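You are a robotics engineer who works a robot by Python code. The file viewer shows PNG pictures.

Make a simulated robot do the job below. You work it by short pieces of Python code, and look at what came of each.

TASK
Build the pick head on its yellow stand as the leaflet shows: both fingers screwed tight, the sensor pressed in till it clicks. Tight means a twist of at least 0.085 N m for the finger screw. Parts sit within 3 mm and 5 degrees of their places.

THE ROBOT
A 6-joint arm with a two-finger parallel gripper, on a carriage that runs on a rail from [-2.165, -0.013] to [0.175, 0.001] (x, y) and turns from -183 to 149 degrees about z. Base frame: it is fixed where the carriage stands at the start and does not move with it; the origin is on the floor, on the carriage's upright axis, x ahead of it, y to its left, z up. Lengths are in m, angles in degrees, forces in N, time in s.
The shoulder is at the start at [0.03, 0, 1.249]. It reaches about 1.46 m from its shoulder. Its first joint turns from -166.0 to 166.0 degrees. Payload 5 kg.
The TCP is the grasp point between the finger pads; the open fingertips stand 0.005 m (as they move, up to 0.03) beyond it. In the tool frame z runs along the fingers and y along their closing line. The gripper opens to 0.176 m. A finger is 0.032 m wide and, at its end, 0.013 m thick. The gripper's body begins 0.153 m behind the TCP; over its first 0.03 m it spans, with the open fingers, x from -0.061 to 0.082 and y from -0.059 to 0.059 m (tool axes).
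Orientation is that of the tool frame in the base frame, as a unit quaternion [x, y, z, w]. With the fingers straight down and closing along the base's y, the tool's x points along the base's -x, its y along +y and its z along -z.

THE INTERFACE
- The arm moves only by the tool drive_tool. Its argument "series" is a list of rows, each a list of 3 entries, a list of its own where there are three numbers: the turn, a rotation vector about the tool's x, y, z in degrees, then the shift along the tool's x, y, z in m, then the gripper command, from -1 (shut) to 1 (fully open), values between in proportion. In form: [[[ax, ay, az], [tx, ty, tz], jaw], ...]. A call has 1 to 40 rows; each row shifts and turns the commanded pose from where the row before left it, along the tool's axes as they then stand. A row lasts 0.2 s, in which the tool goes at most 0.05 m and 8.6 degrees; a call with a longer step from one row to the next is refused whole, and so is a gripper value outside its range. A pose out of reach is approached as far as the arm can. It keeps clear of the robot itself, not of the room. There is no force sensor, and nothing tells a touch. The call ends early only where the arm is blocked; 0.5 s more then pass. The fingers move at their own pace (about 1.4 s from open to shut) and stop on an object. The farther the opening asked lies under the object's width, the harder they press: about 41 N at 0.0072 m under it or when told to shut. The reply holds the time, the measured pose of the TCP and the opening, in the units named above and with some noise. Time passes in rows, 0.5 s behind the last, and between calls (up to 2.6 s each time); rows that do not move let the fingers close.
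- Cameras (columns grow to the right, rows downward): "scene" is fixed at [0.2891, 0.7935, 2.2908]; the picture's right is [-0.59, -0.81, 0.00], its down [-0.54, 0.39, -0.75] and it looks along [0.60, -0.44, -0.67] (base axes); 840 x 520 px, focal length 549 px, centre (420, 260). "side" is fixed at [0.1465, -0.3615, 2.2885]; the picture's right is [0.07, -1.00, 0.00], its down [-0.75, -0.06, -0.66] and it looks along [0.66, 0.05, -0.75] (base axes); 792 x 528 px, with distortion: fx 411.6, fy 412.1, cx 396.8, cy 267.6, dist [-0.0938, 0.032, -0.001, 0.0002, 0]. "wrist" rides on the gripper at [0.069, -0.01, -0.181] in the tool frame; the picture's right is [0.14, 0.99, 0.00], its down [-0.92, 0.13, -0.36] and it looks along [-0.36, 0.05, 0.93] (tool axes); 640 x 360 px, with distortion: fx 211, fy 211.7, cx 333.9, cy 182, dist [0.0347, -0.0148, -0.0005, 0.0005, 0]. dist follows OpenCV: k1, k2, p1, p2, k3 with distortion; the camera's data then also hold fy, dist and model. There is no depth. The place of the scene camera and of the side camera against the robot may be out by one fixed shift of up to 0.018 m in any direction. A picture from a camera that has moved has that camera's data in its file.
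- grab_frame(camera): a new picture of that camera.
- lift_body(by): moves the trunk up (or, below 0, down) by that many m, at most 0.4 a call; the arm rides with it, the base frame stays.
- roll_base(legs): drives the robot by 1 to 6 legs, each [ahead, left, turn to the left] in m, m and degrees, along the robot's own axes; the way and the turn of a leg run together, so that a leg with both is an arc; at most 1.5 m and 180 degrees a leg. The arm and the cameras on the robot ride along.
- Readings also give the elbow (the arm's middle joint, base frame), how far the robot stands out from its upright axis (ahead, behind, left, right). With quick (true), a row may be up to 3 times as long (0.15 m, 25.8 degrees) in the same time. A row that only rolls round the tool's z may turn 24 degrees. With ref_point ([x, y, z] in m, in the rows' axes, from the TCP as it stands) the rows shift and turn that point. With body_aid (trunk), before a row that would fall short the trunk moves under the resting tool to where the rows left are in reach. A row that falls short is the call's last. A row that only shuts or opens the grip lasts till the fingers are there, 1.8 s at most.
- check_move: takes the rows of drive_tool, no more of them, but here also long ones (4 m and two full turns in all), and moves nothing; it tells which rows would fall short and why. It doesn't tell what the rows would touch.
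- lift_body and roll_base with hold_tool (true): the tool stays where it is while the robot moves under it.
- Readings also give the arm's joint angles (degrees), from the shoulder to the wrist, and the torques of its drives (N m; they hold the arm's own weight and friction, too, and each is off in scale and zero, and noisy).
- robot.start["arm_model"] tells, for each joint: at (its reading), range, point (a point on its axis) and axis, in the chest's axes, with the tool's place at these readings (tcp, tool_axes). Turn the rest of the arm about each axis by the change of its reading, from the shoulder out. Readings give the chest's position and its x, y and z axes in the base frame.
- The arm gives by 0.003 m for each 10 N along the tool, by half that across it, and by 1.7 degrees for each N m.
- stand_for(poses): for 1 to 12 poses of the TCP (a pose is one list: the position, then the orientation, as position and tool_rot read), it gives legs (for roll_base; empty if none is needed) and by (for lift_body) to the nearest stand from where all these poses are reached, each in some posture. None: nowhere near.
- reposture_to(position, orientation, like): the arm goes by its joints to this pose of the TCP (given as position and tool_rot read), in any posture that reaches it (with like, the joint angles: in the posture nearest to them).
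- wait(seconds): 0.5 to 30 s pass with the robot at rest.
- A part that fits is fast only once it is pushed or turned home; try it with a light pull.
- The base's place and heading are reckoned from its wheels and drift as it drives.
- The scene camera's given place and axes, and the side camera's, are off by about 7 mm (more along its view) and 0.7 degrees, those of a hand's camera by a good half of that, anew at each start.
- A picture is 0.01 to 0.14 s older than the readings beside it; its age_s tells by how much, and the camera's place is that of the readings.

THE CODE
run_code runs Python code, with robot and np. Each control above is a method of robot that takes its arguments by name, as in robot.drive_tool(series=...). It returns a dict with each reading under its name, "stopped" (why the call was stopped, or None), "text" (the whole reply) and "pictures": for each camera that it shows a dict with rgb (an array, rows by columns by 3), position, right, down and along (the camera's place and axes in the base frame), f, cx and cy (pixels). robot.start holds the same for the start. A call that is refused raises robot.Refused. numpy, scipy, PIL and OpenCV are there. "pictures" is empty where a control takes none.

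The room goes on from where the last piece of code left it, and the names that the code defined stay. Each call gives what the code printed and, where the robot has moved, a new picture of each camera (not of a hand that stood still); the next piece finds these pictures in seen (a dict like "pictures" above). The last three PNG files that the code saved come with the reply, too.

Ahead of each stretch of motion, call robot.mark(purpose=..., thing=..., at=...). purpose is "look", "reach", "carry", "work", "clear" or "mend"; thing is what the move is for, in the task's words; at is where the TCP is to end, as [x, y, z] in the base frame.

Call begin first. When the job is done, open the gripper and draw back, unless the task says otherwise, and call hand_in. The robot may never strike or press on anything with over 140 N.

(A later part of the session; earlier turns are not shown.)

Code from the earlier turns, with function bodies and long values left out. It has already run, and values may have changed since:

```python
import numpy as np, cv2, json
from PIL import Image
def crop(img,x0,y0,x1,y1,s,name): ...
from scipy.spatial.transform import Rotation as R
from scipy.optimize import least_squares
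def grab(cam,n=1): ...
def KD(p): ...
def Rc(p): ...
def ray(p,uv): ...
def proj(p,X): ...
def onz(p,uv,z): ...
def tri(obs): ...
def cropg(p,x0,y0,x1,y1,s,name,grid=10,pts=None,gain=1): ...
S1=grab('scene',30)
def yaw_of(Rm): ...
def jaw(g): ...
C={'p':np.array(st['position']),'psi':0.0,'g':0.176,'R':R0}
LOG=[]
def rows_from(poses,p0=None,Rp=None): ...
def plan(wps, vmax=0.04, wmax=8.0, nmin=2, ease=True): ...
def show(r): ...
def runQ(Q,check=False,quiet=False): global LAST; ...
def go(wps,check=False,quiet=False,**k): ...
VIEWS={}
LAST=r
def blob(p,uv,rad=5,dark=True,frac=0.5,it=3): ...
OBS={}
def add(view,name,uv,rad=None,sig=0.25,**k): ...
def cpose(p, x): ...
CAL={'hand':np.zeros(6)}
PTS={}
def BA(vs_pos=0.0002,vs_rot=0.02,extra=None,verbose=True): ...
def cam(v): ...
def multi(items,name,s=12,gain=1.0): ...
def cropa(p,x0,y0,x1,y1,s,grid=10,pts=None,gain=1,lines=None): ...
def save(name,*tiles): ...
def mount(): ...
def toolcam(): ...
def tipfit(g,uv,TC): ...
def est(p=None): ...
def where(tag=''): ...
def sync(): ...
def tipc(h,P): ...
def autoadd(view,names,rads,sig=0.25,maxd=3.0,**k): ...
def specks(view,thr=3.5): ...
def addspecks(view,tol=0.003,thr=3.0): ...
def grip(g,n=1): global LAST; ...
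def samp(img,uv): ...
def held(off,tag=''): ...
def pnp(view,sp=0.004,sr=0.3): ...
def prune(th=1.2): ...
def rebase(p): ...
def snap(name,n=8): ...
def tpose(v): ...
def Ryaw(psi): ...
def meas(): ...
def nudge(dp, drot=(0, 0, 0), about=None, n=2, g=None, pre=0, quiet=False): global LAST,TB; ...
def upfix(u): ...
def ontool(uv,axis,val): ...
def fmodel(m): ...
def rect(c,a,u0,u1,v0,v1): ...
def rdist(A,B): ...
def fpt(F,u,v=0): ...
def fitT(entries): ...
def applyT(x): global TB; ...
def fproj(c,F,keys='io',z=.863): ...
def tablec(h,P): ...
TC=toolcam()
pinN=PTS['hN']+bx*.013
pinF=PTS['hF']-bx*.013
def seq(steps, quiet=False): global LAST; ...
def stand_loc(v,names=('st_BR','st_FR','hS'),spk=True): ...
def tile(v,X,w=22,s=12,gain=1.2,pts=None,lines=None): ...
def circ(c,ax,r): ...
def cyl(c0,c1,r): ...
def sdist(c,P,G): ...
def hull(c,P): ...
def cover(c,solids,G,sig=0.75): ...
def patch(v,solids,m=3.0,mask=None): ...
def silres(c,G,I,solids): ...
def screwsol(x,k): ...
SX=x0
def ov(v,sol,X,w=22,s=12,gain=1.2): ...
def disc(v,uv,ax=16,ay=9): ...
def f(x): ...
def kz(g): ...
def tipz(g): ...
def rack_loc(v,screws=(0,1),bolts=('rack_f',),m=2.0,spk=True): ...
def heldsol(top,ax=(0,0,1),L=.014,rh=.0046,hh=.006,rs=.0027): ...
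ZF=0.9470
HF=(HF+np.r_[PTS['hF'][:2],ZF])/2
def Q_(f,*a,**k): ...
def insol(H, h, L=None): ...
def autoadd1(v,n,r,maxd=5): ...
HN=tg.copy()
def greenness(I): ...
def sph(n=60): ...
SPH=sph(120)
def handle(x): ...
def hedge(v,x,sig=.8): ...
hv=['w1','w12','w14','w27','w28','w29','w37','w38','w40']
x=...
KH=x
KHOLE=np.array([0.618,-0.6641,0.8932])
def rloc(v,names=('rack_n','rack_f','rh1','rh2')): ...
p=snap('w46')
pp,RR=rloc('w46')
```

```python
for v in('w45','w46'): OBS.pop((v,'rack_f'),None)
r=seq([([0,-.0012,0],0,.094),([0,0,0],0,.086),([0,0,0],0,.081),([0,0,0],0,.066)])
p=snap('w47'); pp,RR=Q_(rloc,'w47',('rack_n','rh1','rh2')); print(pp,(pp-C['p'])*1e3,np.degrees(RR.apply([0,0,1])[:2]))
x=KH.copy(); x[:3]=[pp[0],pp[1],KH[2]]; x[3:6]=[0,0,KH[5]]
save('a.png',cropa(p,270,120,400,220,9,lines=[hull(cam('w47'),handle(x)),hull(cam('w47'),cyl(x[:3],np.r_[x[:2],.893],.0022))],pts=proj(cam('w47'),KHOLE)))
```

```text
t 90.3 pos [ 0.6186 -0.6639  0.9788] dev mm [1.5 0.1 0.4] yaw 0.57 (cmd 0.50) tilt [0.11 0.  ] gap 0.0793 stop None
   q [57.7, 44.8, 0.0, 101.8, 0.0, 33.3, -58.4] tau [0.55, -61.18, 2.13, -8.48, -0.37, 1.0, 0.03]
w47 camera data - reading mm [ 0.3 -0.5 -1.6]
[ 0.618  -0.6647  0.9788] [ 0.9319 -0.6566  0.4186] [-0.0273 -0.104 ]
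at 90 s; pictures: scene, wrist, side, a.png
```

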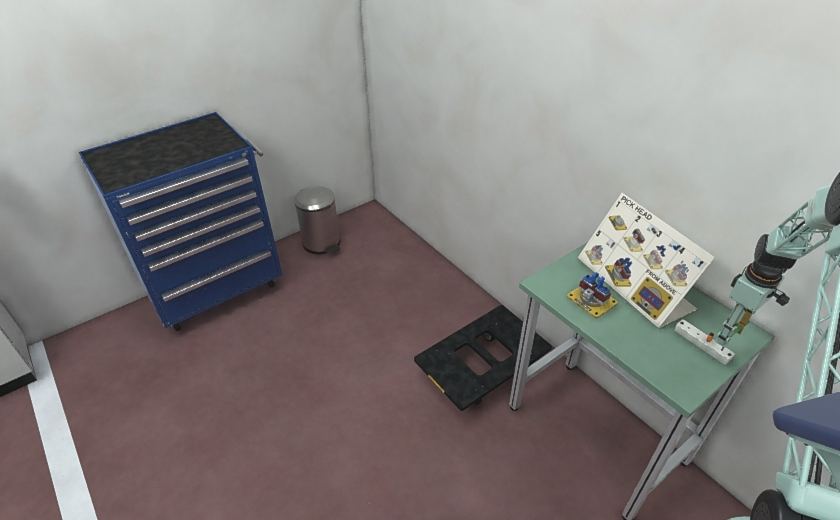

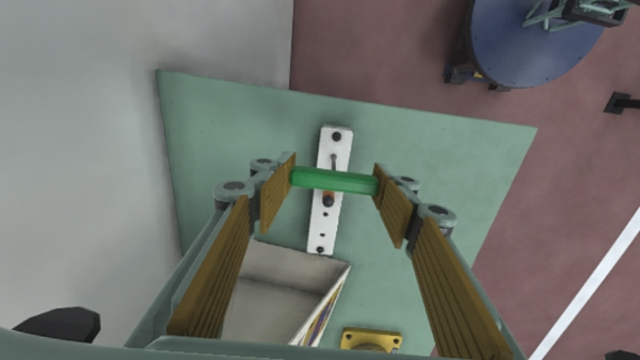

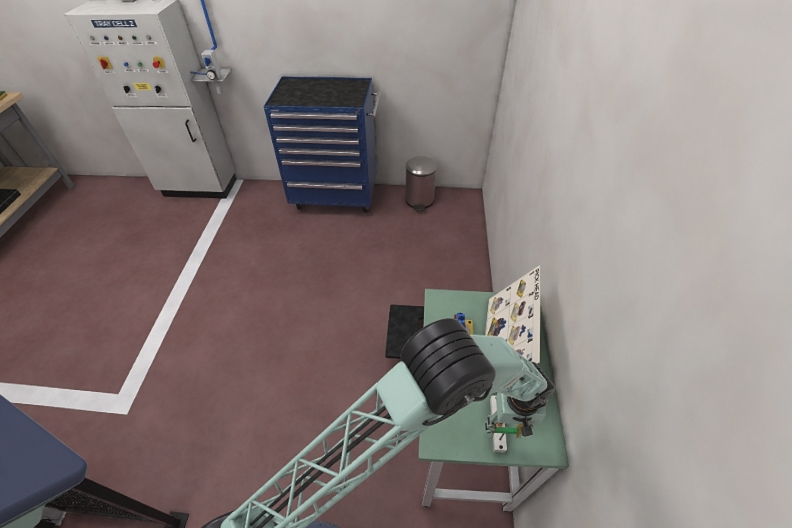

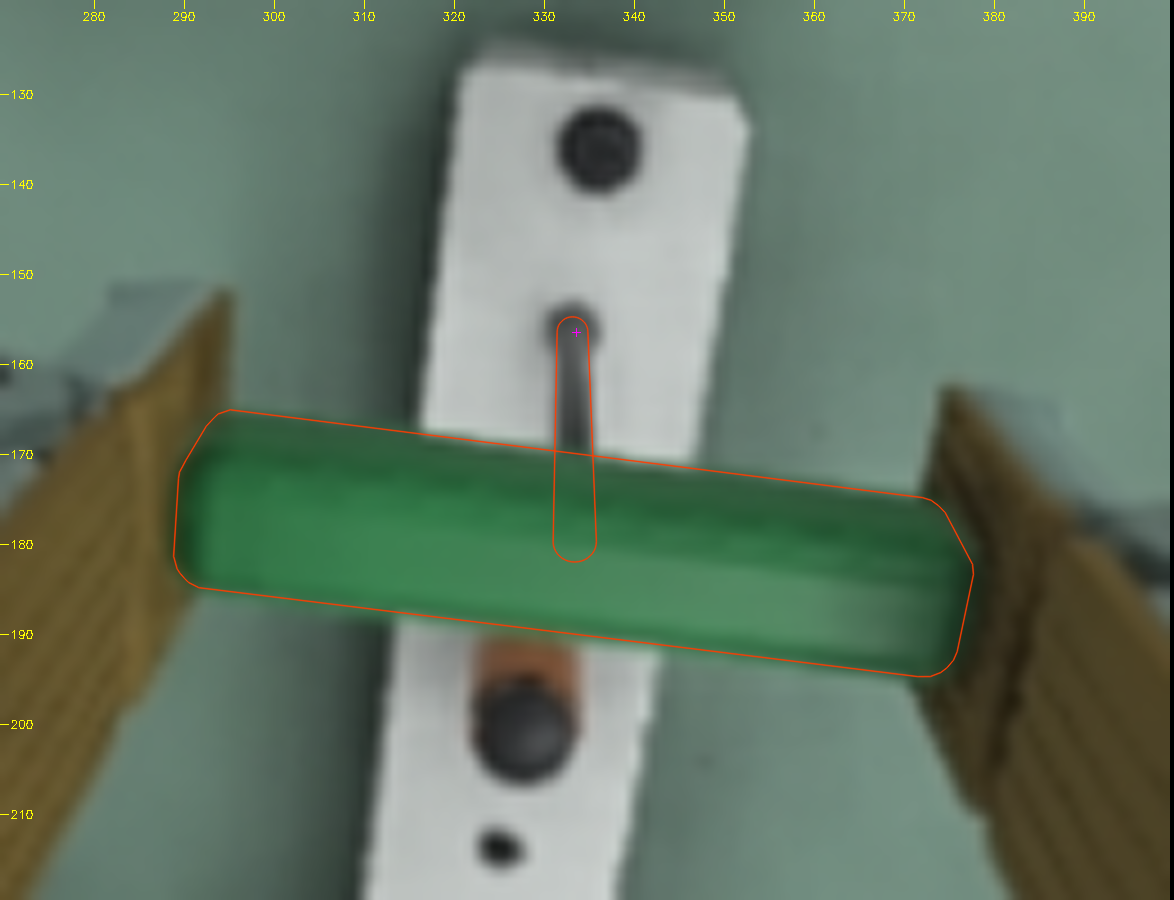

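```python
GK=0.066
robot.mark(purpose='carry',thing='hex key',at=[0.998,-0.5327,1.07])
p0=C['p'].copy()
r=go([(p0+[0,0,.012],.5,GK),(p0+[0,0,.045],.5,GK),(p0+[0.005,0.02,.075],.5,GK),((0.72,-0.56,1.085),20,GK),((0.86,-0.53,1.09),60,GK)],vmax=.03)
p=snap('w48',16)
S5=grab('scene',16); D5=grab('side',16)
cropg(p,0,0,640,360,2,'b.png',grid=20)
u=proj(cam('S'),np.array(LAST['position'])-[0,0,.06]); u2=proj(cam('D'),np.array(LAST['position'])-[0,0,.06])
save('a.png',cropa(p,315,138,355,183,14,grid=5,gain=1.3,lines=[hull(TC,cyl([0,0,0],[0,0,.11],.0022))]),cropa(S5,u[0]-22,u[1]-25,u[0]+22,u[1]+25,13,grid=5))
```

```text
t 93.8 pos [ 0.8613 -0.5299  1.089 ] dev mm [ 1.3  0.1 -1. ] yaw 60.26 (cmd 60.00) tilt [-0.1  -0.06] gap 0.0793 stop None
   q [38.7, 42.1, 0.0, 89.7, -0.2, 48.3, -98.8] tau [2.59, -63.72, 1.67, -13.8, -0.61, 1.05, -0.11]
w48 camera data - reading mm [ 2.  -1.4 -0.6]
at 94 s; pictures: scene, wrist, side, b.png, a.png
```

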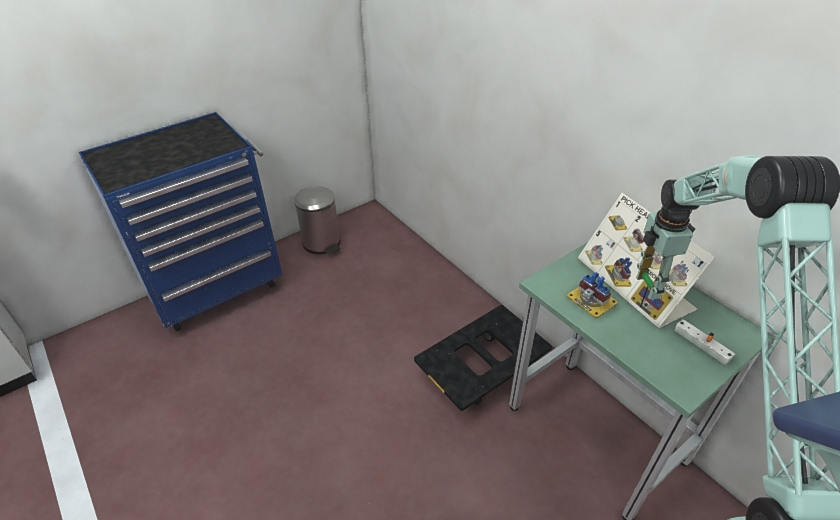

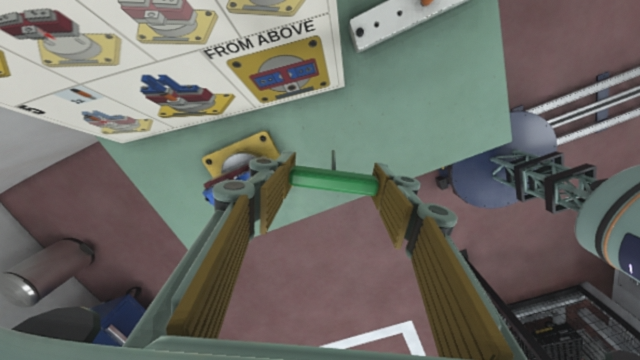

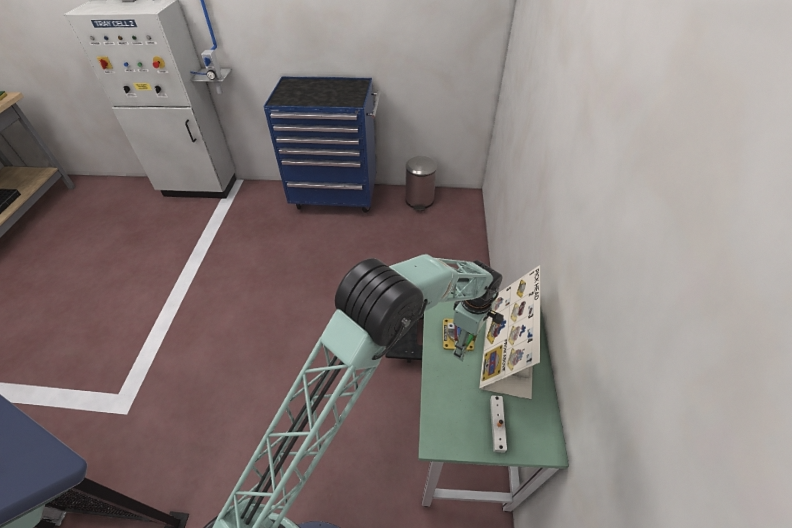

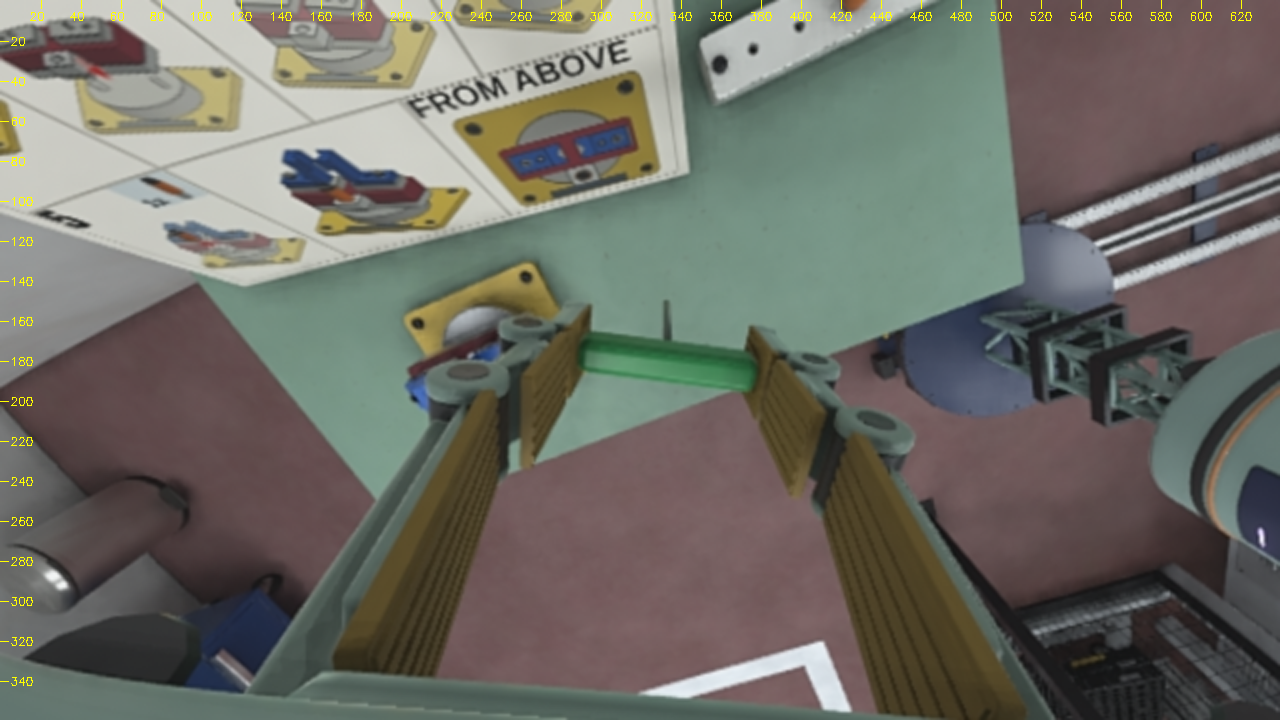

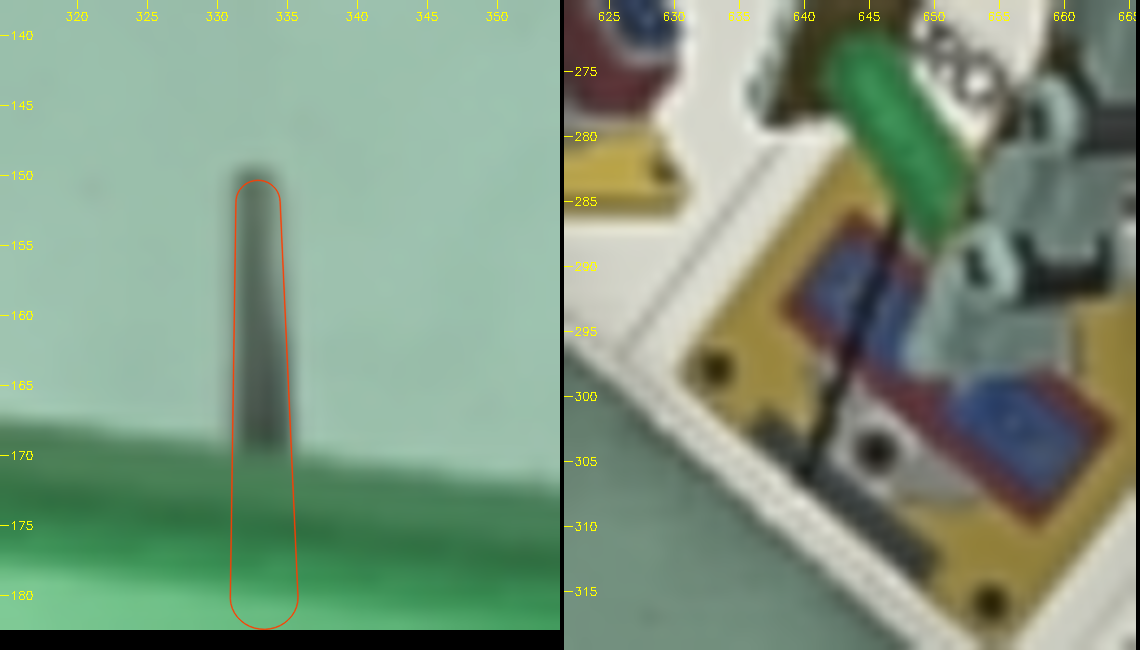

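```python
autoadd('w48',['st_BR','st_BL','rh1','rh2','rack_f'],[.009,.009,.007,.007,.0085],maxd=4); pnp('w48',.0015,.06); addspecks('w48',.0015,2.0); pnp('w48',.0015,.06)
pp,RR=tpose('w48'); cS=cam('S')
bg=S1['f32']; fg=S5['f32']
# match brightness on a quiet patch
k=fg[305:325,615:632].mean((0,1))/bg[305:325,615:632].mean((0,1)); bg=bg*k
ratio=np.clip((fg.mean(2)-25)/np.maximum(bg.mean(2)-25,8),0,1.3)
Ls=np.arange(.09,.125,.002); uv=proj(cS,pp+RR.apply(np.c_[0*Ls,0*Ls,Ls]))
for L,u in zip(Ls,uv): print(round(L*1e3),np.round(u,1),np.round(samp(ratio,(u+np.arange(-2,2.1,1)[:,None]*[1,.28])[None])[0],2))
im=np.repeat((ratio*190).astype(np.uint8)[...,None],3,2)
save('a.png',cropa(im,628,285,655,315,24,grid=5,pts=uv[::5]),cropa(np.clip(bg,0,255).astype(np.uint8),628,285,655,315,24,grid=5))
Y,X=np.mgrid[144:166,327:340]; G=np.stack([X,Y],-1).reshape(-1,2).astype(float); I=VIEWS['w48']['f32'][144:166,327:340].reshape(-1,3)
def keyfit(I,G,L,x0=(0,0,.002)):
    def f(x):
        a,_=cover(TC,[cyl([0.0,x[1]*0,0],[x[0],x[1],L],x[2])],G); g=I.mean(1); Gc=G-G.mean(0)
        A=np.c_[a,a*Gc[:,1],1-a,(1-a)*Gc[:,0],(1-a)*Gc[:,1]]; return A@np.linalg.lstsq(A,g,rcond=None)[0]-g
    s=least_squares(f,x0,x_scale=1e-3,diff_step=None); return s.x,np.sqrt((s.fun**2).mean())
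for L in(.108,.112,.115): print(L,keyfit(I,G,L))
```

```text
st_BR [262.6 137.6] [-0.06  0.53]
st_BL [208.8 161. ] [-0.15  0.35]
rh1 [376.3  22.7] [-0.14  1.56]
rh2 [399.7  11.2] [-0.46  1.64]
rack_f [359.9  30.9] [-0.53  0.78]
w48 5 pts; shift (base) mm [-0.75 -0.95  0.65] rot (base) deg [-0.01  0.02  0.06] rms 0.22
w48 12 specks 11 matched
w48 16 pts; shift (base) mm [-0.49 -0.66  0.31] rot (base) deg [-0.02  0.02 -0.04] rms 0.28
90 [641.7 301.7] [1.07 0.96 0.23 0.87 1.08]
92 [641.6 302.1] [1.1  0.88 0.22 0.78 1.1 ]
94 [641.4 302.5] [1.1  0.8  0.19 0.75 1.08]
96 [641.3 302.9] [1.07 0.78 0.14 0.82 1.07]
98 [641.1 303.4] [1.05 0.85 0.11 0.86 1.05]
100 [640.9 303.8] [1.08 1.02 0.22 0.91 1.04]
102 [640.8 304.2] [1.09 1.1  0.38 0.9  1.05]
104 [640.6 304.6] [1.09 1.03 0.47 0.88 1.08]
106 [640.5 305. ] [1.1  0.94 0.46 0.91 1.1 ]
108 [640.3 305.5] [1.08 0.88 0.32 0.93 1.09]
110 [640.2 305.9] [1.05 0.88 0.21 0.94 1.08]
112 [640.  306.3] [1.03 0.9  0.32 0.88 1.05]
114 [639.9 306.7] [1.04 0.89 0.6  0.87 1.03]
116 [639.7 307.1] [1.04 0.88 0.85 0.95 1.03]
118 [639.5 307.6] [1.04 0.92 0.94 0.99 1.03]
120 [639.4 308. ] [1.04 1.   1.01 1.02 1.02]
122 [639.2 308.4] [1.03 1.04 1.04 1.   1.01]
124 [639.1 308.8] [1.02 1.03 1.03 0.99 1.01]
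0.108 (array([ 0.0018, -0.0005,  0.0021]), np.float64(2.79208521097243))
0.112 (array([ 0.0008, -0.0003,  0.0022]), np.float64(2.7822009865768935))
0.115 (array([ 0.0002, -0.0002,  0.0022]), np.float64(2.775162947713559))
at 94 s; pictures: a.png
```

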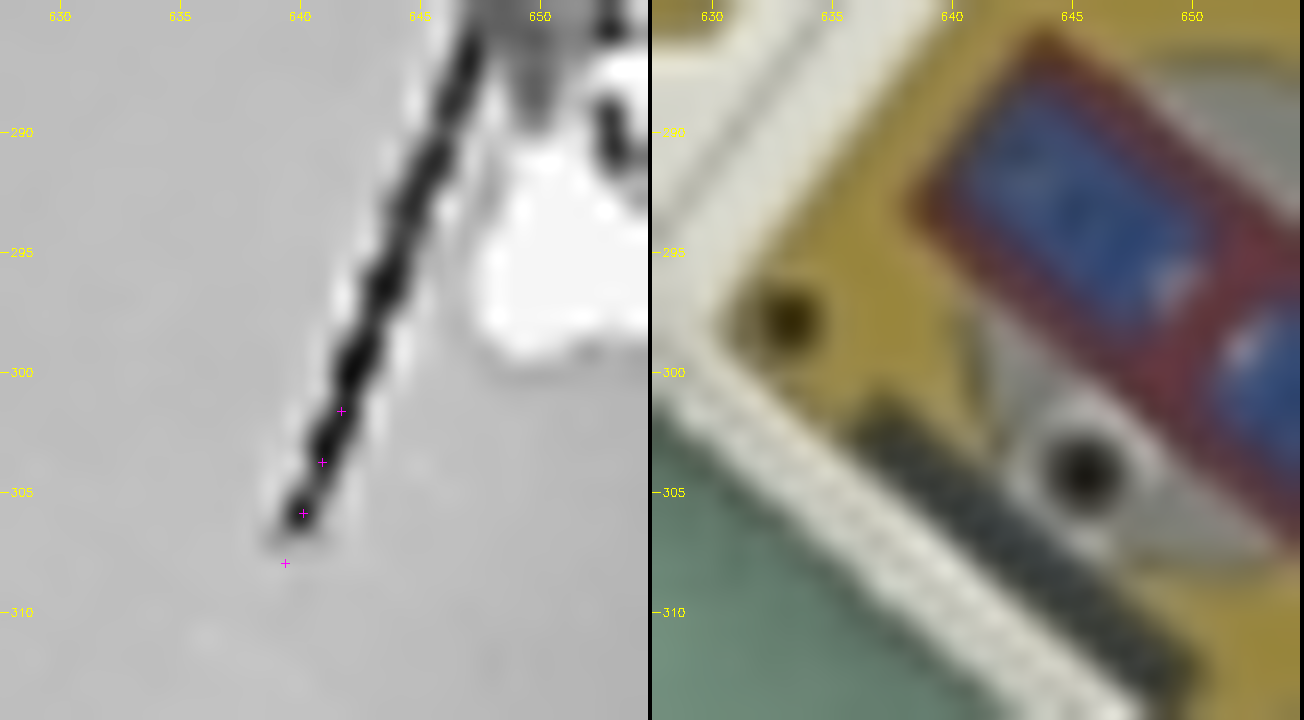

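```python
KT=np.array([.0007,-.0003,.112])
HEADN=HN+[0,0,.0116]; HEADF=HF+[0,0,.0116]
ps=130; tg=HEADN+[0,0,.006]-Ryaw(ps).apply(KT); print(tg)
wps=[((0.975,-0.532,1.10),118,GK),(tg+[-.001,.0008,.014],ps,GK),(tg+[-.001,.0008,0.001],ps,GK)]
go(wps,check=True)
r=go(wps,vmax=.03)
p=snap('w49',16)
cropg(p,0,0,640,360,2,'b.png',grid=20)
```

```text
[ 0.9975 -0.5324  1.0766]
12 rows: every row is in reach
t 96.7 pos [ 0.9979 -0.5325  1.077 ] dev mm [ 1.4 -0.9 -0.6] yaw 129.59 (cmd 130.00) tilt [ 0.01 -0.26] gap 0.0793 stop None
   q [33.6, 51.4, 0.0, 70.4, -0.3, 58.0, -163.1] tau [0.89, -72.09, 1.31, -14.14, -0.57, 1.01, 0.08]
w49 camera data - reading mm [ 1.5 -1.1  0. ]
at 97 s; pictures: scene, wrist, side, b.png
```

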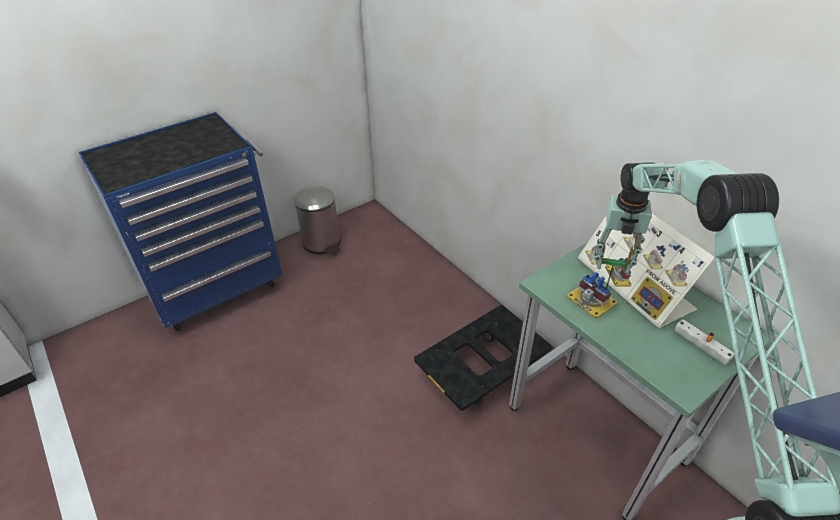

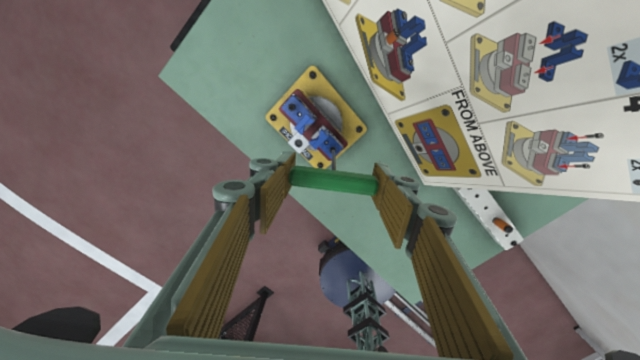

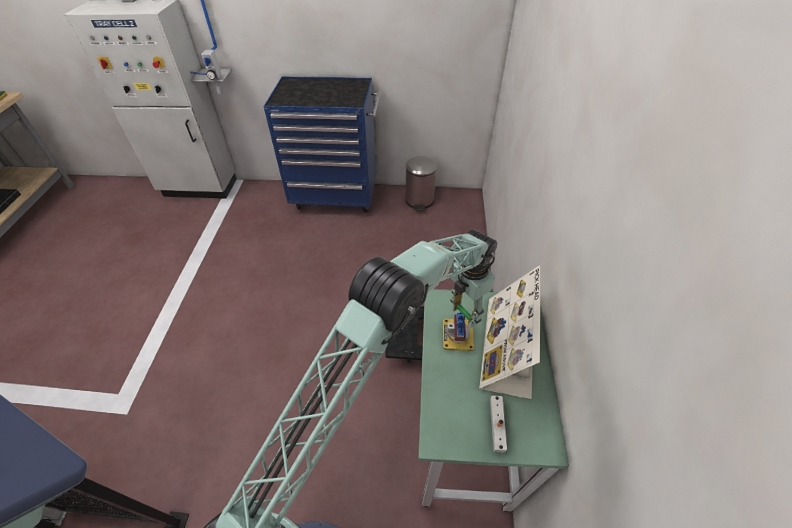

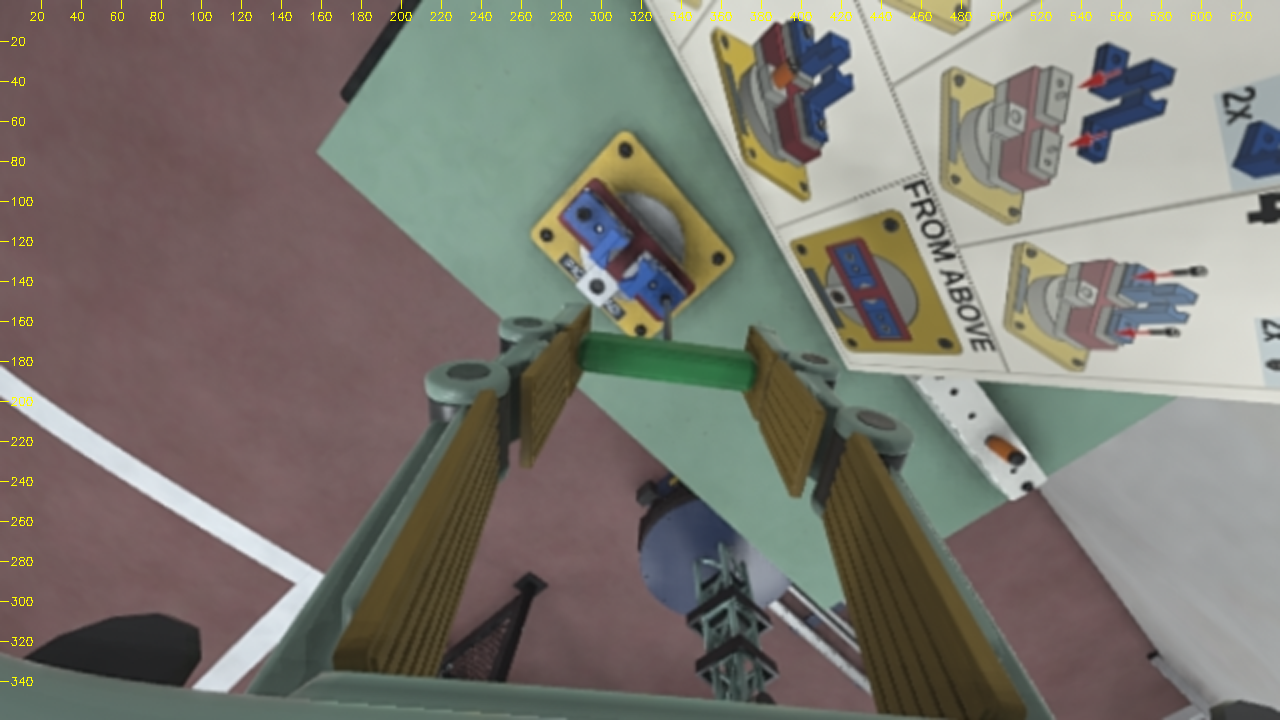

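```python
def visible(v,n,rr=.009):
    # not behind the handle, the key or the gripper's fingers
    c=cam(v); u=proj(c,PTS[n]); 
    if u[1]>160+(u[0]-290)*.13 and 200<u[0]<460: return False
    if u[1]>145 and 205<u[0]<300: return False
    if u[1]>156 and 368<u[0]<460: return False
    if abs(u[0]-333)<7 and u[1]>143: return False
    return True
def kloc(v):
    names=[n for n in('st_BR','st_FR','st_FL','st_BL','hS') if visible(v,n)]
    # leave out bolts that the parts hide
    c=cam(v); B=np.array([[sx*.055+1.038,sy*.021-.5325,z] for sx in(-1,1) for sy in(-1,1) for z in(.892,.939)]); U=np.array([[sx*.02+1.038,sy*.012-.5325,z] for sx in(-1,1) for sy in(-1,1) for z in(.94,.983)])
    ok=[]
    for n in names:
        u=proj(c,PTS[n])[None]
        if sdist(c,U,u)[0]>5.5 and (n=='hS' or sdist(c,B,u)[0]>5): ok.append(n)
    rad={'hS':.010}
    for k in range(2):
        Q_(autoadd,v,ok,[rad.get(n,.009) for n in ok],maxd=4.5); Q_(pnp,v,.0015,.06)
    try: Q_(addspecks,v,.0015,2.0)
    except Exception as ex: pass
    pnp(v,.0015,.06); print('   used',ok); return tpose(v)
pp,RR=kloc('w49'); print('tip - head mm',(pp+RR.apply(KT)-HEADN)*1e3,'true-cmd',(pp-C['p'])*1e3)
ksol=lambda pp,RR:[cyl(pp,pp+RR.apply(KT),.0022)]
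save('a.png',ov('w49',[],HEADN,16,18,1.7),ov('w49',insol(HN,.0116)+ksol(pp,RR),HEADN,16,18,1.7))
save('b.png',ov('w49',[],HEADF,16,18,1.7),ov('w49',insol(HF,.0116),HEADF,16,18,1.7))
a=cropa(VIEWS['w49'],490,0,640,195,6,grid=0,gain=1.15); Image.fromarray(np.rot90(a)).save('c.png')
```

```text
w49 8 pts; shift (base) mm [-0.73 -0.04  0.31] rot (base) deg [0.01 0.03 0.01] rms 0.18
   used ['st_BR', 'st_FL', 'st_BL', 'hS']
tip - head mm [-0.3829 -0.8156  6.7468] true-cmd [ 0.611  -0.9566 -0.2572]
at 97 s; pictures: a.png, b.png, c.png
```

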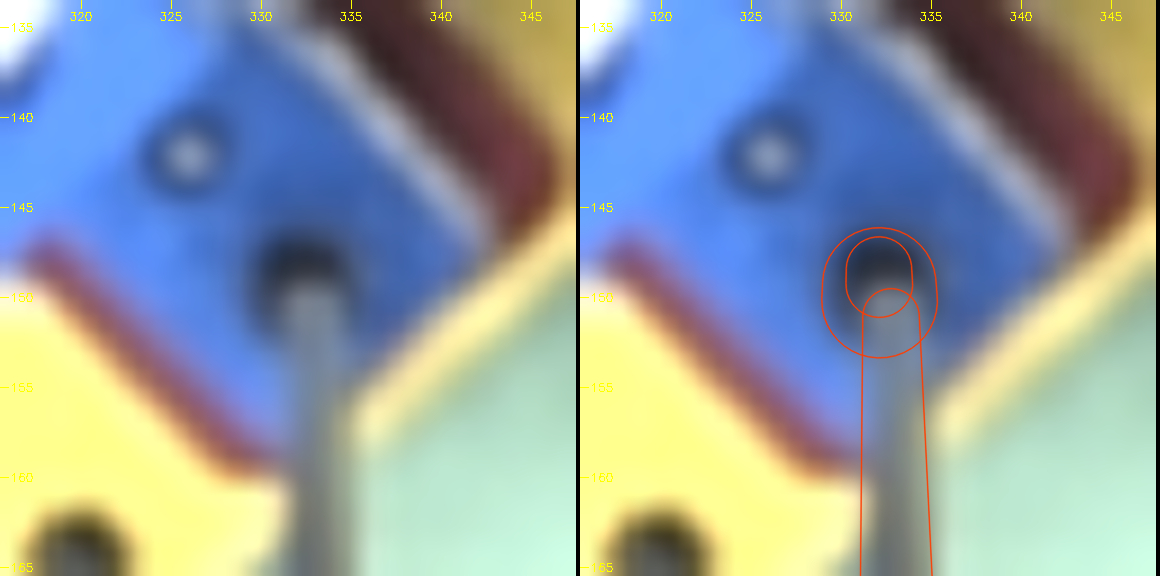

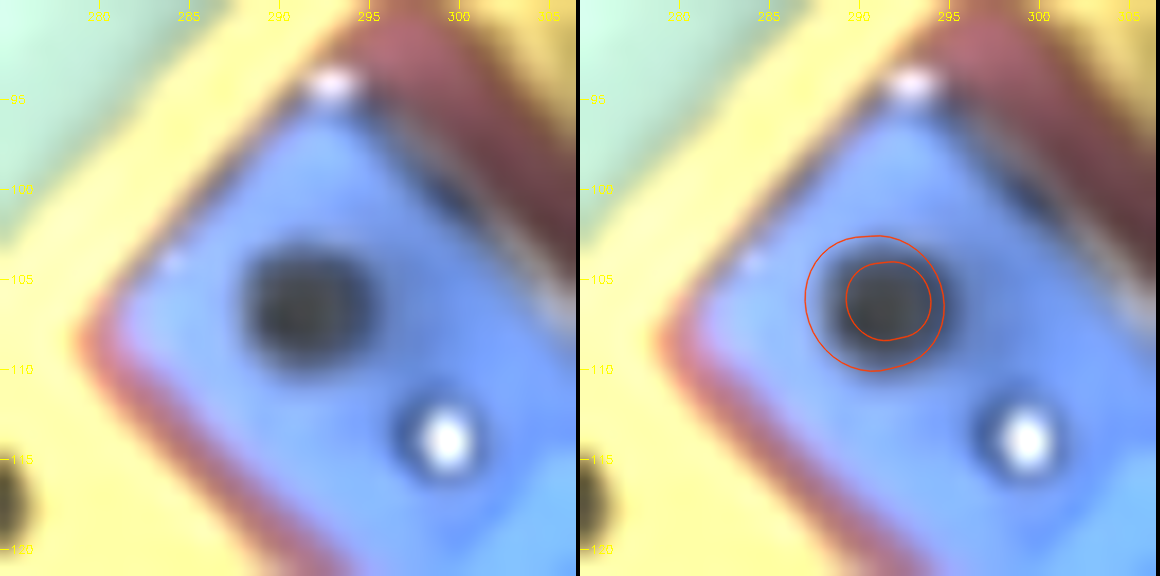

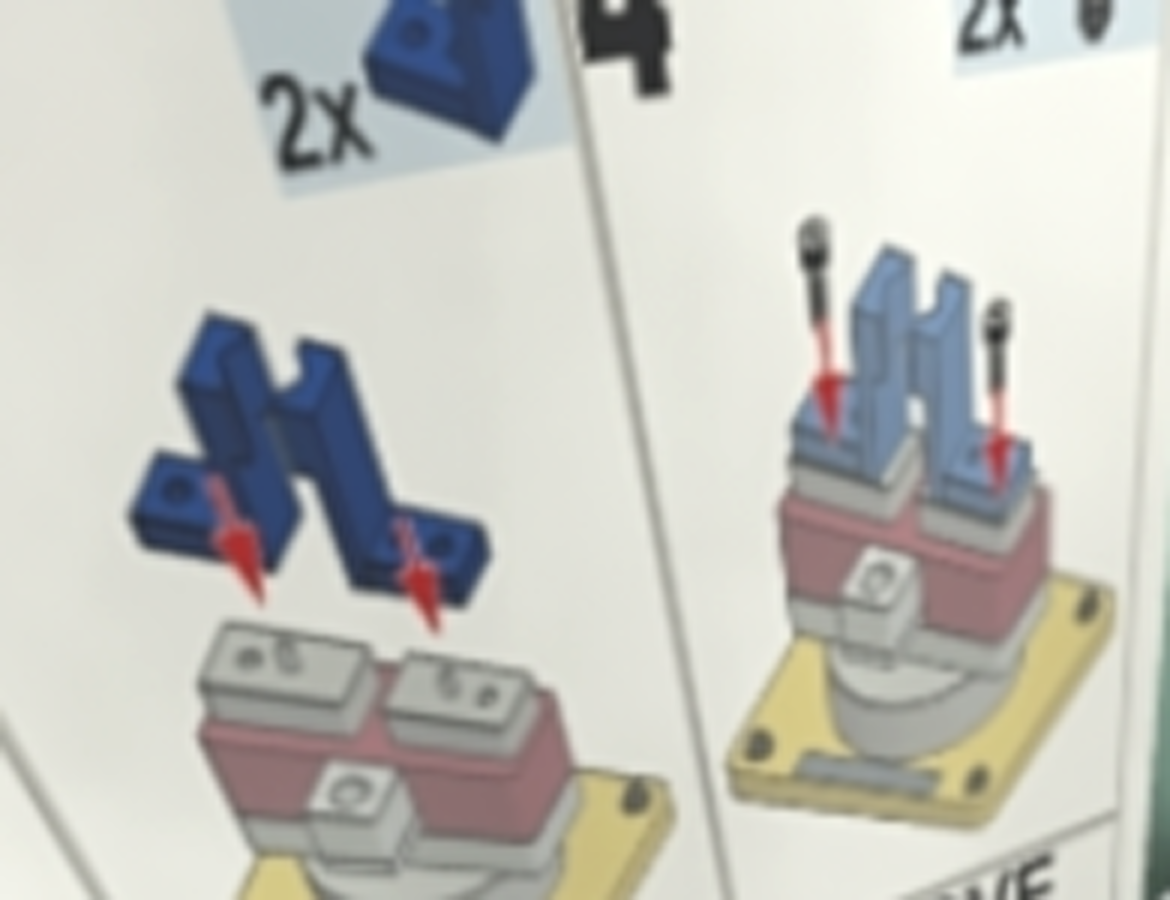

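```python
def chroma(I): return (I[:,2]-I[:,0])/(I[:,2]+I[:,0]+10)
def headfit(views,H,h0=.0116,fix=None,m=1.8):
    x=np.r_[H[:2],h0,.0046]
    sol=lambda x:[cyl([x[0],x[1],ZF+x[2]],[x[0],x[1],ZF+x[2]-.006],x[3]),cyl([x[0],x[1],ZF+max(x[2]-.006,1e-4)],np.r_[H[:2],ZF],.0027)]
    for it in range(2):
        pt=[]
        for v in views:
            msk=(lambda G:~((np.abs(G[:,0]-332.8)<3.2)&(G[:,1]>147.6))) if VIEWS[v]['C']['g']==GK else None
            pt.append(patch(v,sol(x),m,msk))
        def f(x):
            res=[]
            for c,G,I in pt:
                a,_=cover(c,sol(x),G,.9); g=I[:,2]-I[:,0]; Gc=G-G.mean(0); A=np.c_[a,1-a,(1-a)*Gc[:,0],(1-a)*Gc[:,1]]; w=np.linalg.lstsq(A,g,rcond=None)[0]; res.append((A@w-g)/abs(w[1]-w[0]))
            return np.r_[np.concatenate(res),(x[:2]-H[:2])/.02,(x[3]-.0046)/.002]
        s=least_squares(f,x,x_scale=1e-3); x=s.x
    sd=np.sqrt(np.diag(np.linalg.inv(s.jac.T@s.jac)))*np.sqrt((s.fun**2).mean())*2
    print(views,'offset mm',np.round((x[:2]-H[:2])*1e3,2),'height',round(x[2]*1e3,1),'r',round(x[3]*1e3,2),'sd',np.round(sd*1e3,2)); return x,sol(x)
xF,sF=headfit(['w36','w49','w44'],HF); xN,sN=headfit(['w44','w49'],HN)
save('a.png',*[ov(v,sF,HEADF,12,16,1.7) for v in('w36','w49','w44')])
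save('b.png',*[ov(v,sN,HEADN,12,16,1.7) for v in('w44','w49')])
c=cam('w49')
print('pins',onz(c,blob(VIEWS['w49'],(326,142.2),2.2,dark=False),ZF-.003),pinN,onz(c,blob(VIEWS['w49'],(299.3,114),2.2,dark=False),ZF-.003),pinF)
```

```text
['w36', 'w49', 'w44'] offset mm [-2.71 -0.88] height 22.5 r 4.59 sd [0.56 0.36 1.74 0.25]
['w44', 'w49'] offset mm [-0.25 -0.5 ] height 10.9 r 4.27 sd [0.32 0.11 0.91 0.11]
pins [ 1.0106 -0.532   0.944 ] [ 1.0111 -0.5328  0.9384] [ 1.0646 -0.5316  0.944 ] [ 1.0651 -0.5323  0.9384]
at 97 s; pictures: a.png, b.png
```

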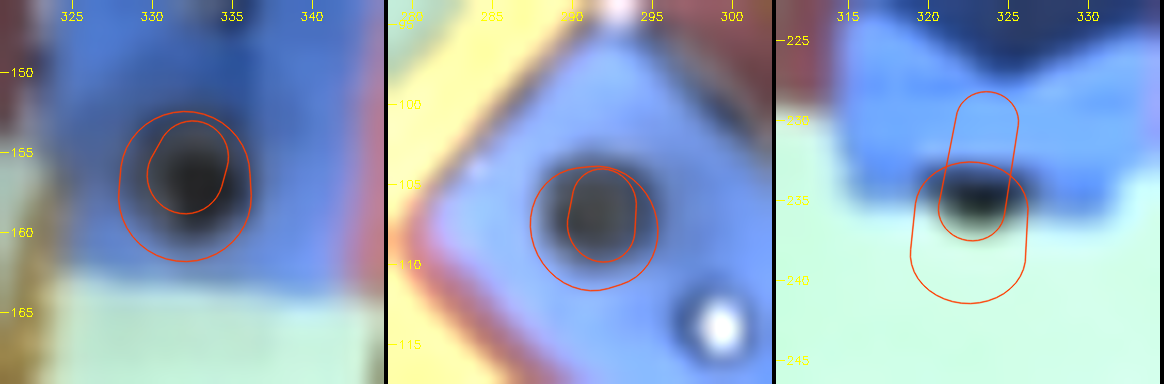

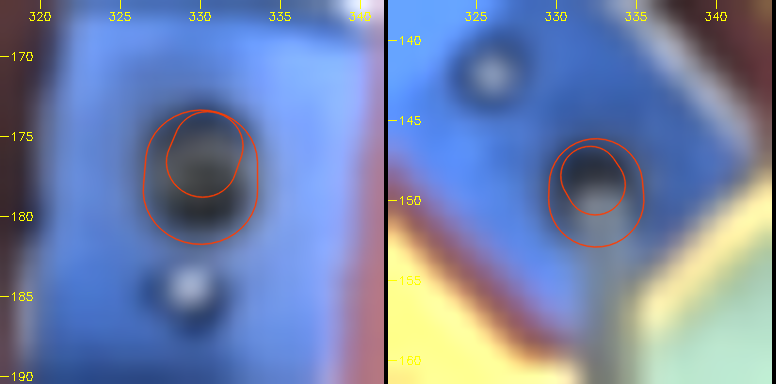

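```python
xF,sF=headfit(['w36','w49'],HF)
HEADN=np.array([.998,-.5331,ZF+.011])
robot.mark(purpose='work',thing='near finger screw',at=[0.998,-0.533,1.066])
def kstate(v,H,n=12,pic=None):
    p=snap(v,n); pp,RR=kloc(v); e=pp+RR.apply(KT)-H
    print(v,'tip - head mm',np.round(e*1e3,2),'true-cmd',np.round((pp-C['p'])*1e3,2),'yaw-cmd %.2f'%(((yaw_of(RR)-C['psi'])+180)%360-180)); return e,pp,RR
e=pp+RR.apply(KT)-HEADN; print(e*1e3)
r=nudge([-e[0],-e[1],0.0015-e[2]],n=3,pre=1)
e,pp,RR=kstate('w50',HEADN)
save('a.png',ov('w50',[],HEADN,16,18,1.7),ov('w50',insol(HEADN-[0,0,.011],.011)+ksol(pp,RR),HEADN,16,18,1.7))
```

```text
['w36', 'w49'] offset mm [-0.77 -0.15] height 12.4 r 4.17 sd [0.16 0.1  0.77 0.08]
[-0.2445 -0.4267  7.3468]
t 97.8 pos [ 0.9981 -0.5326  1.0721] dev mm [ 1.4 -1.5  0.3] yaw 130.10 (cmd 130.00) tilt [-0.14 -0.31] gap 0.0793 stop None
   q [33.6, 51.6, 0.0, 70.6, -0.3, 57.6, -163.6] tau [-0.41, -71.57, 1.13, -13.33, -0.67, 0.87, -0.09]
w50 camera data - reading mm [ 1.7  0.7 -0.3]
w50 8 pts; shift (base) mm [-0.09  0.12 -0.02] rot (base) deg [0.01 0.01 0.01] rms 0.19
   used ['st_BR', 'st_FL', 'st_BL', 'hS']
w50 tip - head mm [ 0.63 -0.23  2.1 ] true-cmd [ 1.26 -1.32  0.35] yaw-cmd 0.11
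at 98 s; pictures: scene, wrist, side, a.png
```

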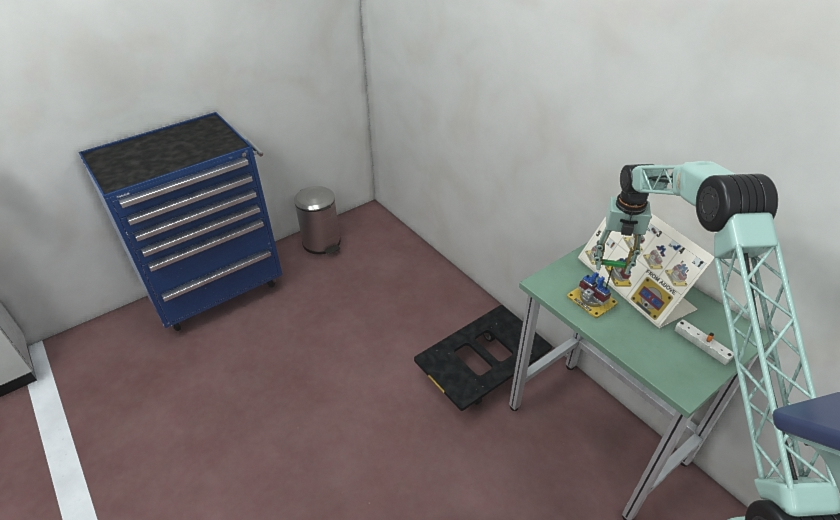

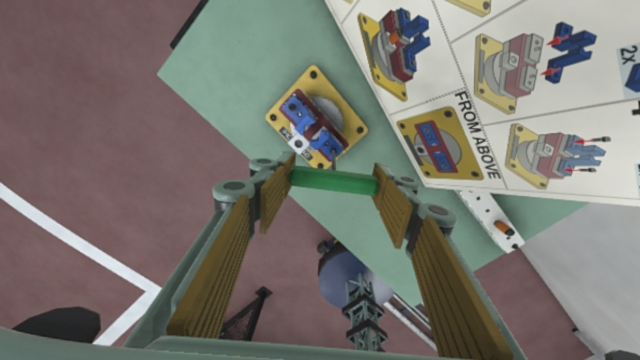

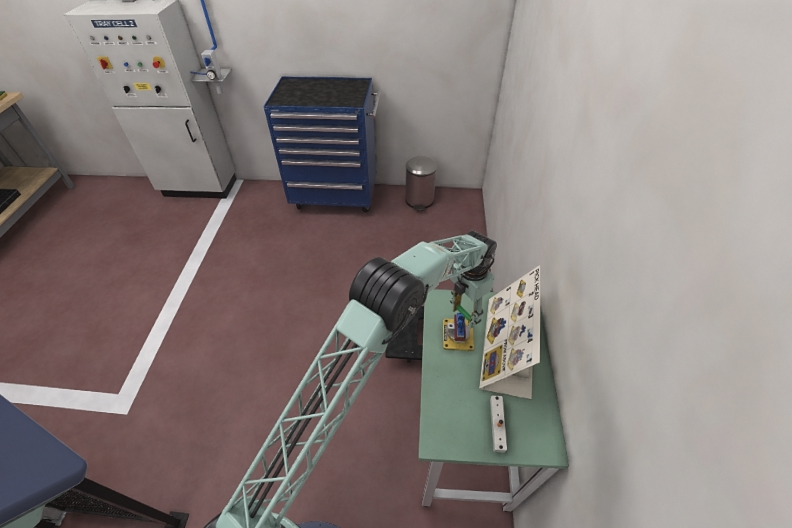

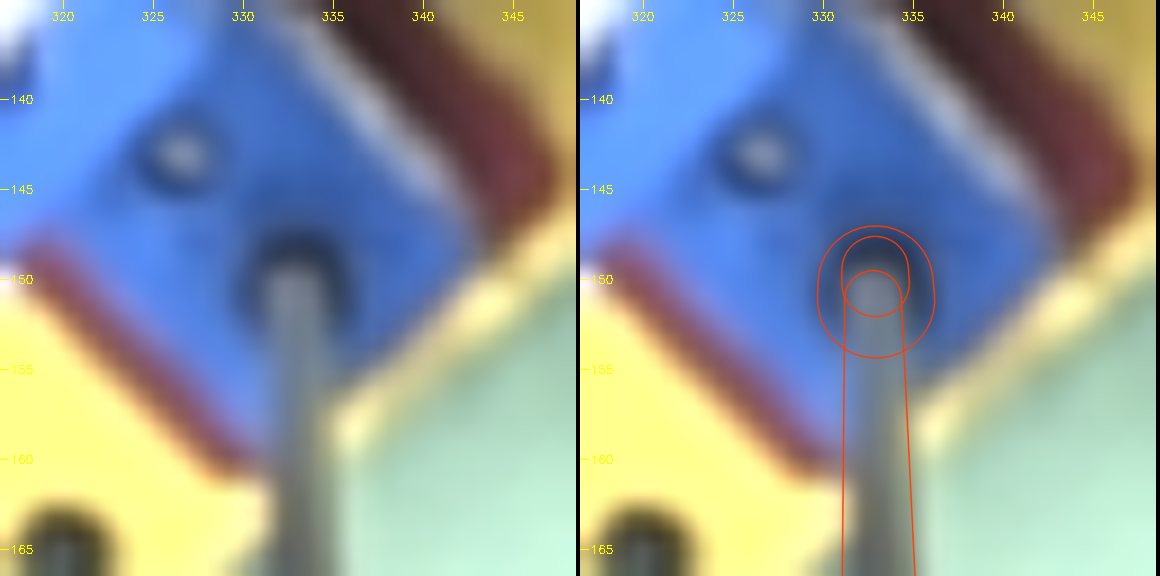

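```python
r=nudge([-0.0004,0.0001,-0.006],n=3,pre=1)
e,pp,RR=kstate('w51',HEADN)
save('a.png',ov('w51',[],HEADN,16,18,1.7),ov('w51',insol(HEADN-[0,0,.011],.011)+ksol(pp,RR),HEADN,16,18,1.7))
```

```text
t 98.7 pos [ 0.9981 -0.5312  1.0676] dev mm [ 1.8 -0.2  1.8] yaw 130.20 (cmd 130.00) tilt [ 0.1  -0.05] gap 0.0793 stop None
   q [33.7, 51.8, 0.0, 70.6, 0.1, 57.5, -163.9] tau [1.27, -68.72, 1.35, -13.3, -0.57, 0.84, 0.05]
w51 camera data - reading mm [ 1.8 -2.2  0.5]
w51 8 pts; shift (base) mm [-0.72 -1.44  0.88] rot (base) deg [-0.01  0.02 -0.02] rms 0.18
   used ['st_BR', 'st_FL', 'st_BL', 'hS']
w51 tip - head mm [ 0.24  0.02 -1.51] true-cmd [ 1.04 -1.6   2.74] yaw-cmd 0.18
at 99 s; pictures: scene, wrist, side, a.png
```

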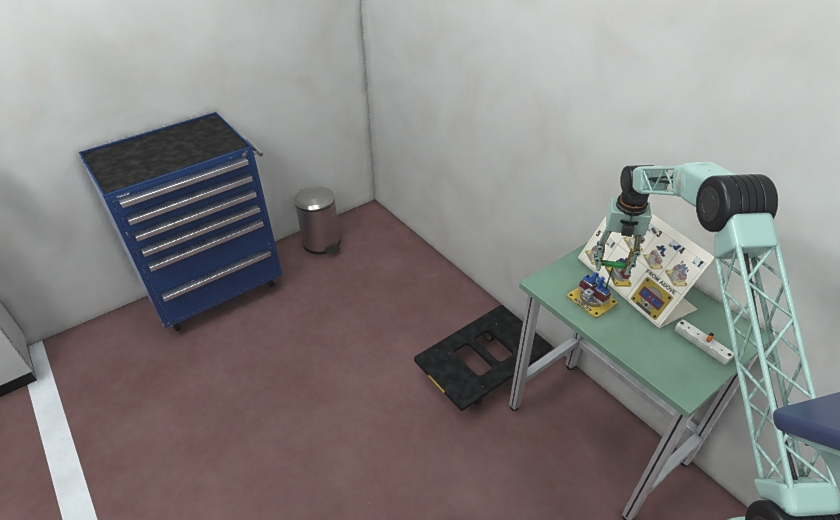

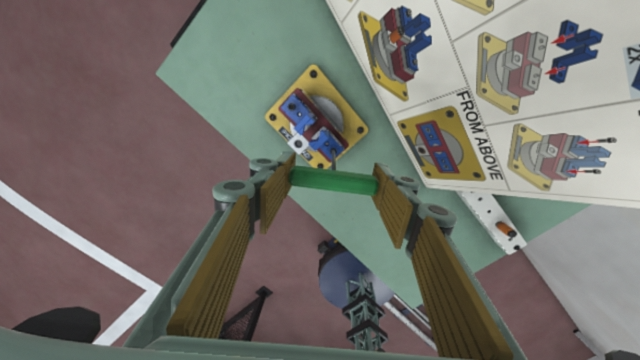

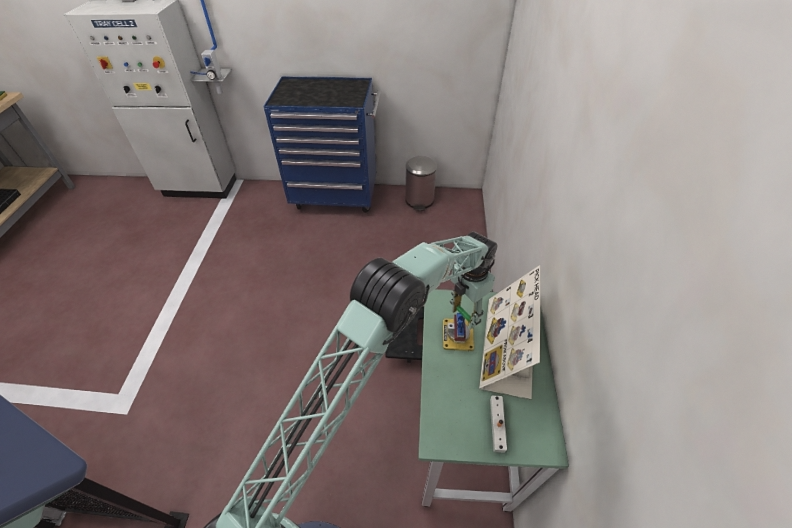

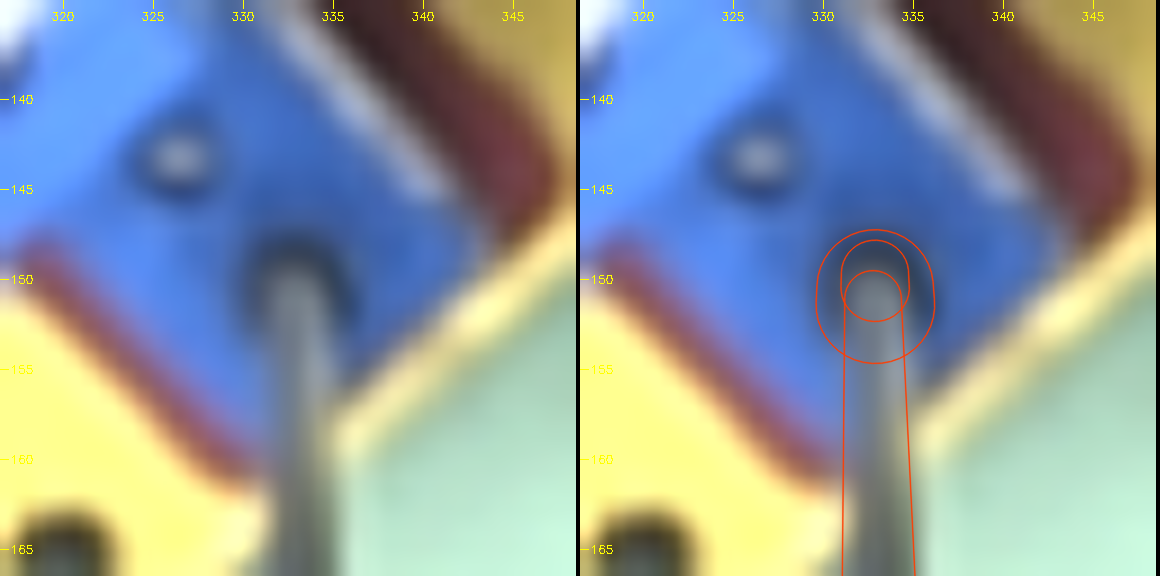

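```python
def roll(steps,ref=True,quiet=False):
    # steps: (dz up, dpsi) per row, about the key's tip
    global LAST
    rows=[]; p=C['p'].copy(); Rq=C['R']; psi=C['psi']; k=KT if ref else np.zeros(3)
    for dz,dpsi in steps:
        rows.append([[0,0,float(-dpsi)],[0,0,float(-dz)],jaw(C['g'])])
        tip=p+Rq.apply(k)+Rq.apply([0,0,-dz]); Rq=Rq*R.from_euler('z',-dpsi,degrees=True); p=tip-Rq.apply(k); psi+=dpsi
    r=robot.drive_tool(series=rows,**({'ref_point':[float(v) for v in k]} if ref else {}))
    C.update(p=p,R=Rq,psi=psi); LAST=r; LOG.append((dict(C),{k:v for k,v in r.items() if k!='pictures'}))
    if not quiet or r['stopped']: show(r)
    if r['stopped']: print(r['text'])
    return r
r=roll([(0,-5)]+[(0,-8)]*8)
e,pp,RR=kstate('w52',HEADN)
save('a.png',ov('w52',[],HEADN,16,18,1.7),ov('w52',insol(HEADN-[0,0,.011],.011)+ksol(pp,RR),HEADN,16,18,1.7))
```

```text
t 101.0 pos [ 0.9987 -0.532   1.0677] dev mm [ 1.6 -1.4  1.9] yaw 61.08 (cmd 61.00) tilt [ 0.06 -0.1 ] gap 0.0793 stop None
   q [33.7, 51.9, 0.0, 70.4, 0.0, 57.7, -94.9] tau [0.71, -66.0, 1.23, -12.27, -0.49, 0.91, -0.16]
w52 camera data - reading mm [-0.3 -0.5  1.3]
w52 19 pts; shift (base) mm [-0.75 -0.22  0.11] rot (base) deg [ 0.01 -0.    0.05] rms 0.2
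   used ['st_BR', 'st_BL']
w52 tip - head mm [-0.2   0.09 -2.18] true-cmd [ 0.84 -1.56  2.07] yaw-cmd 0.15
at 101 s; pictures: scene, wrist, side, a.png
```

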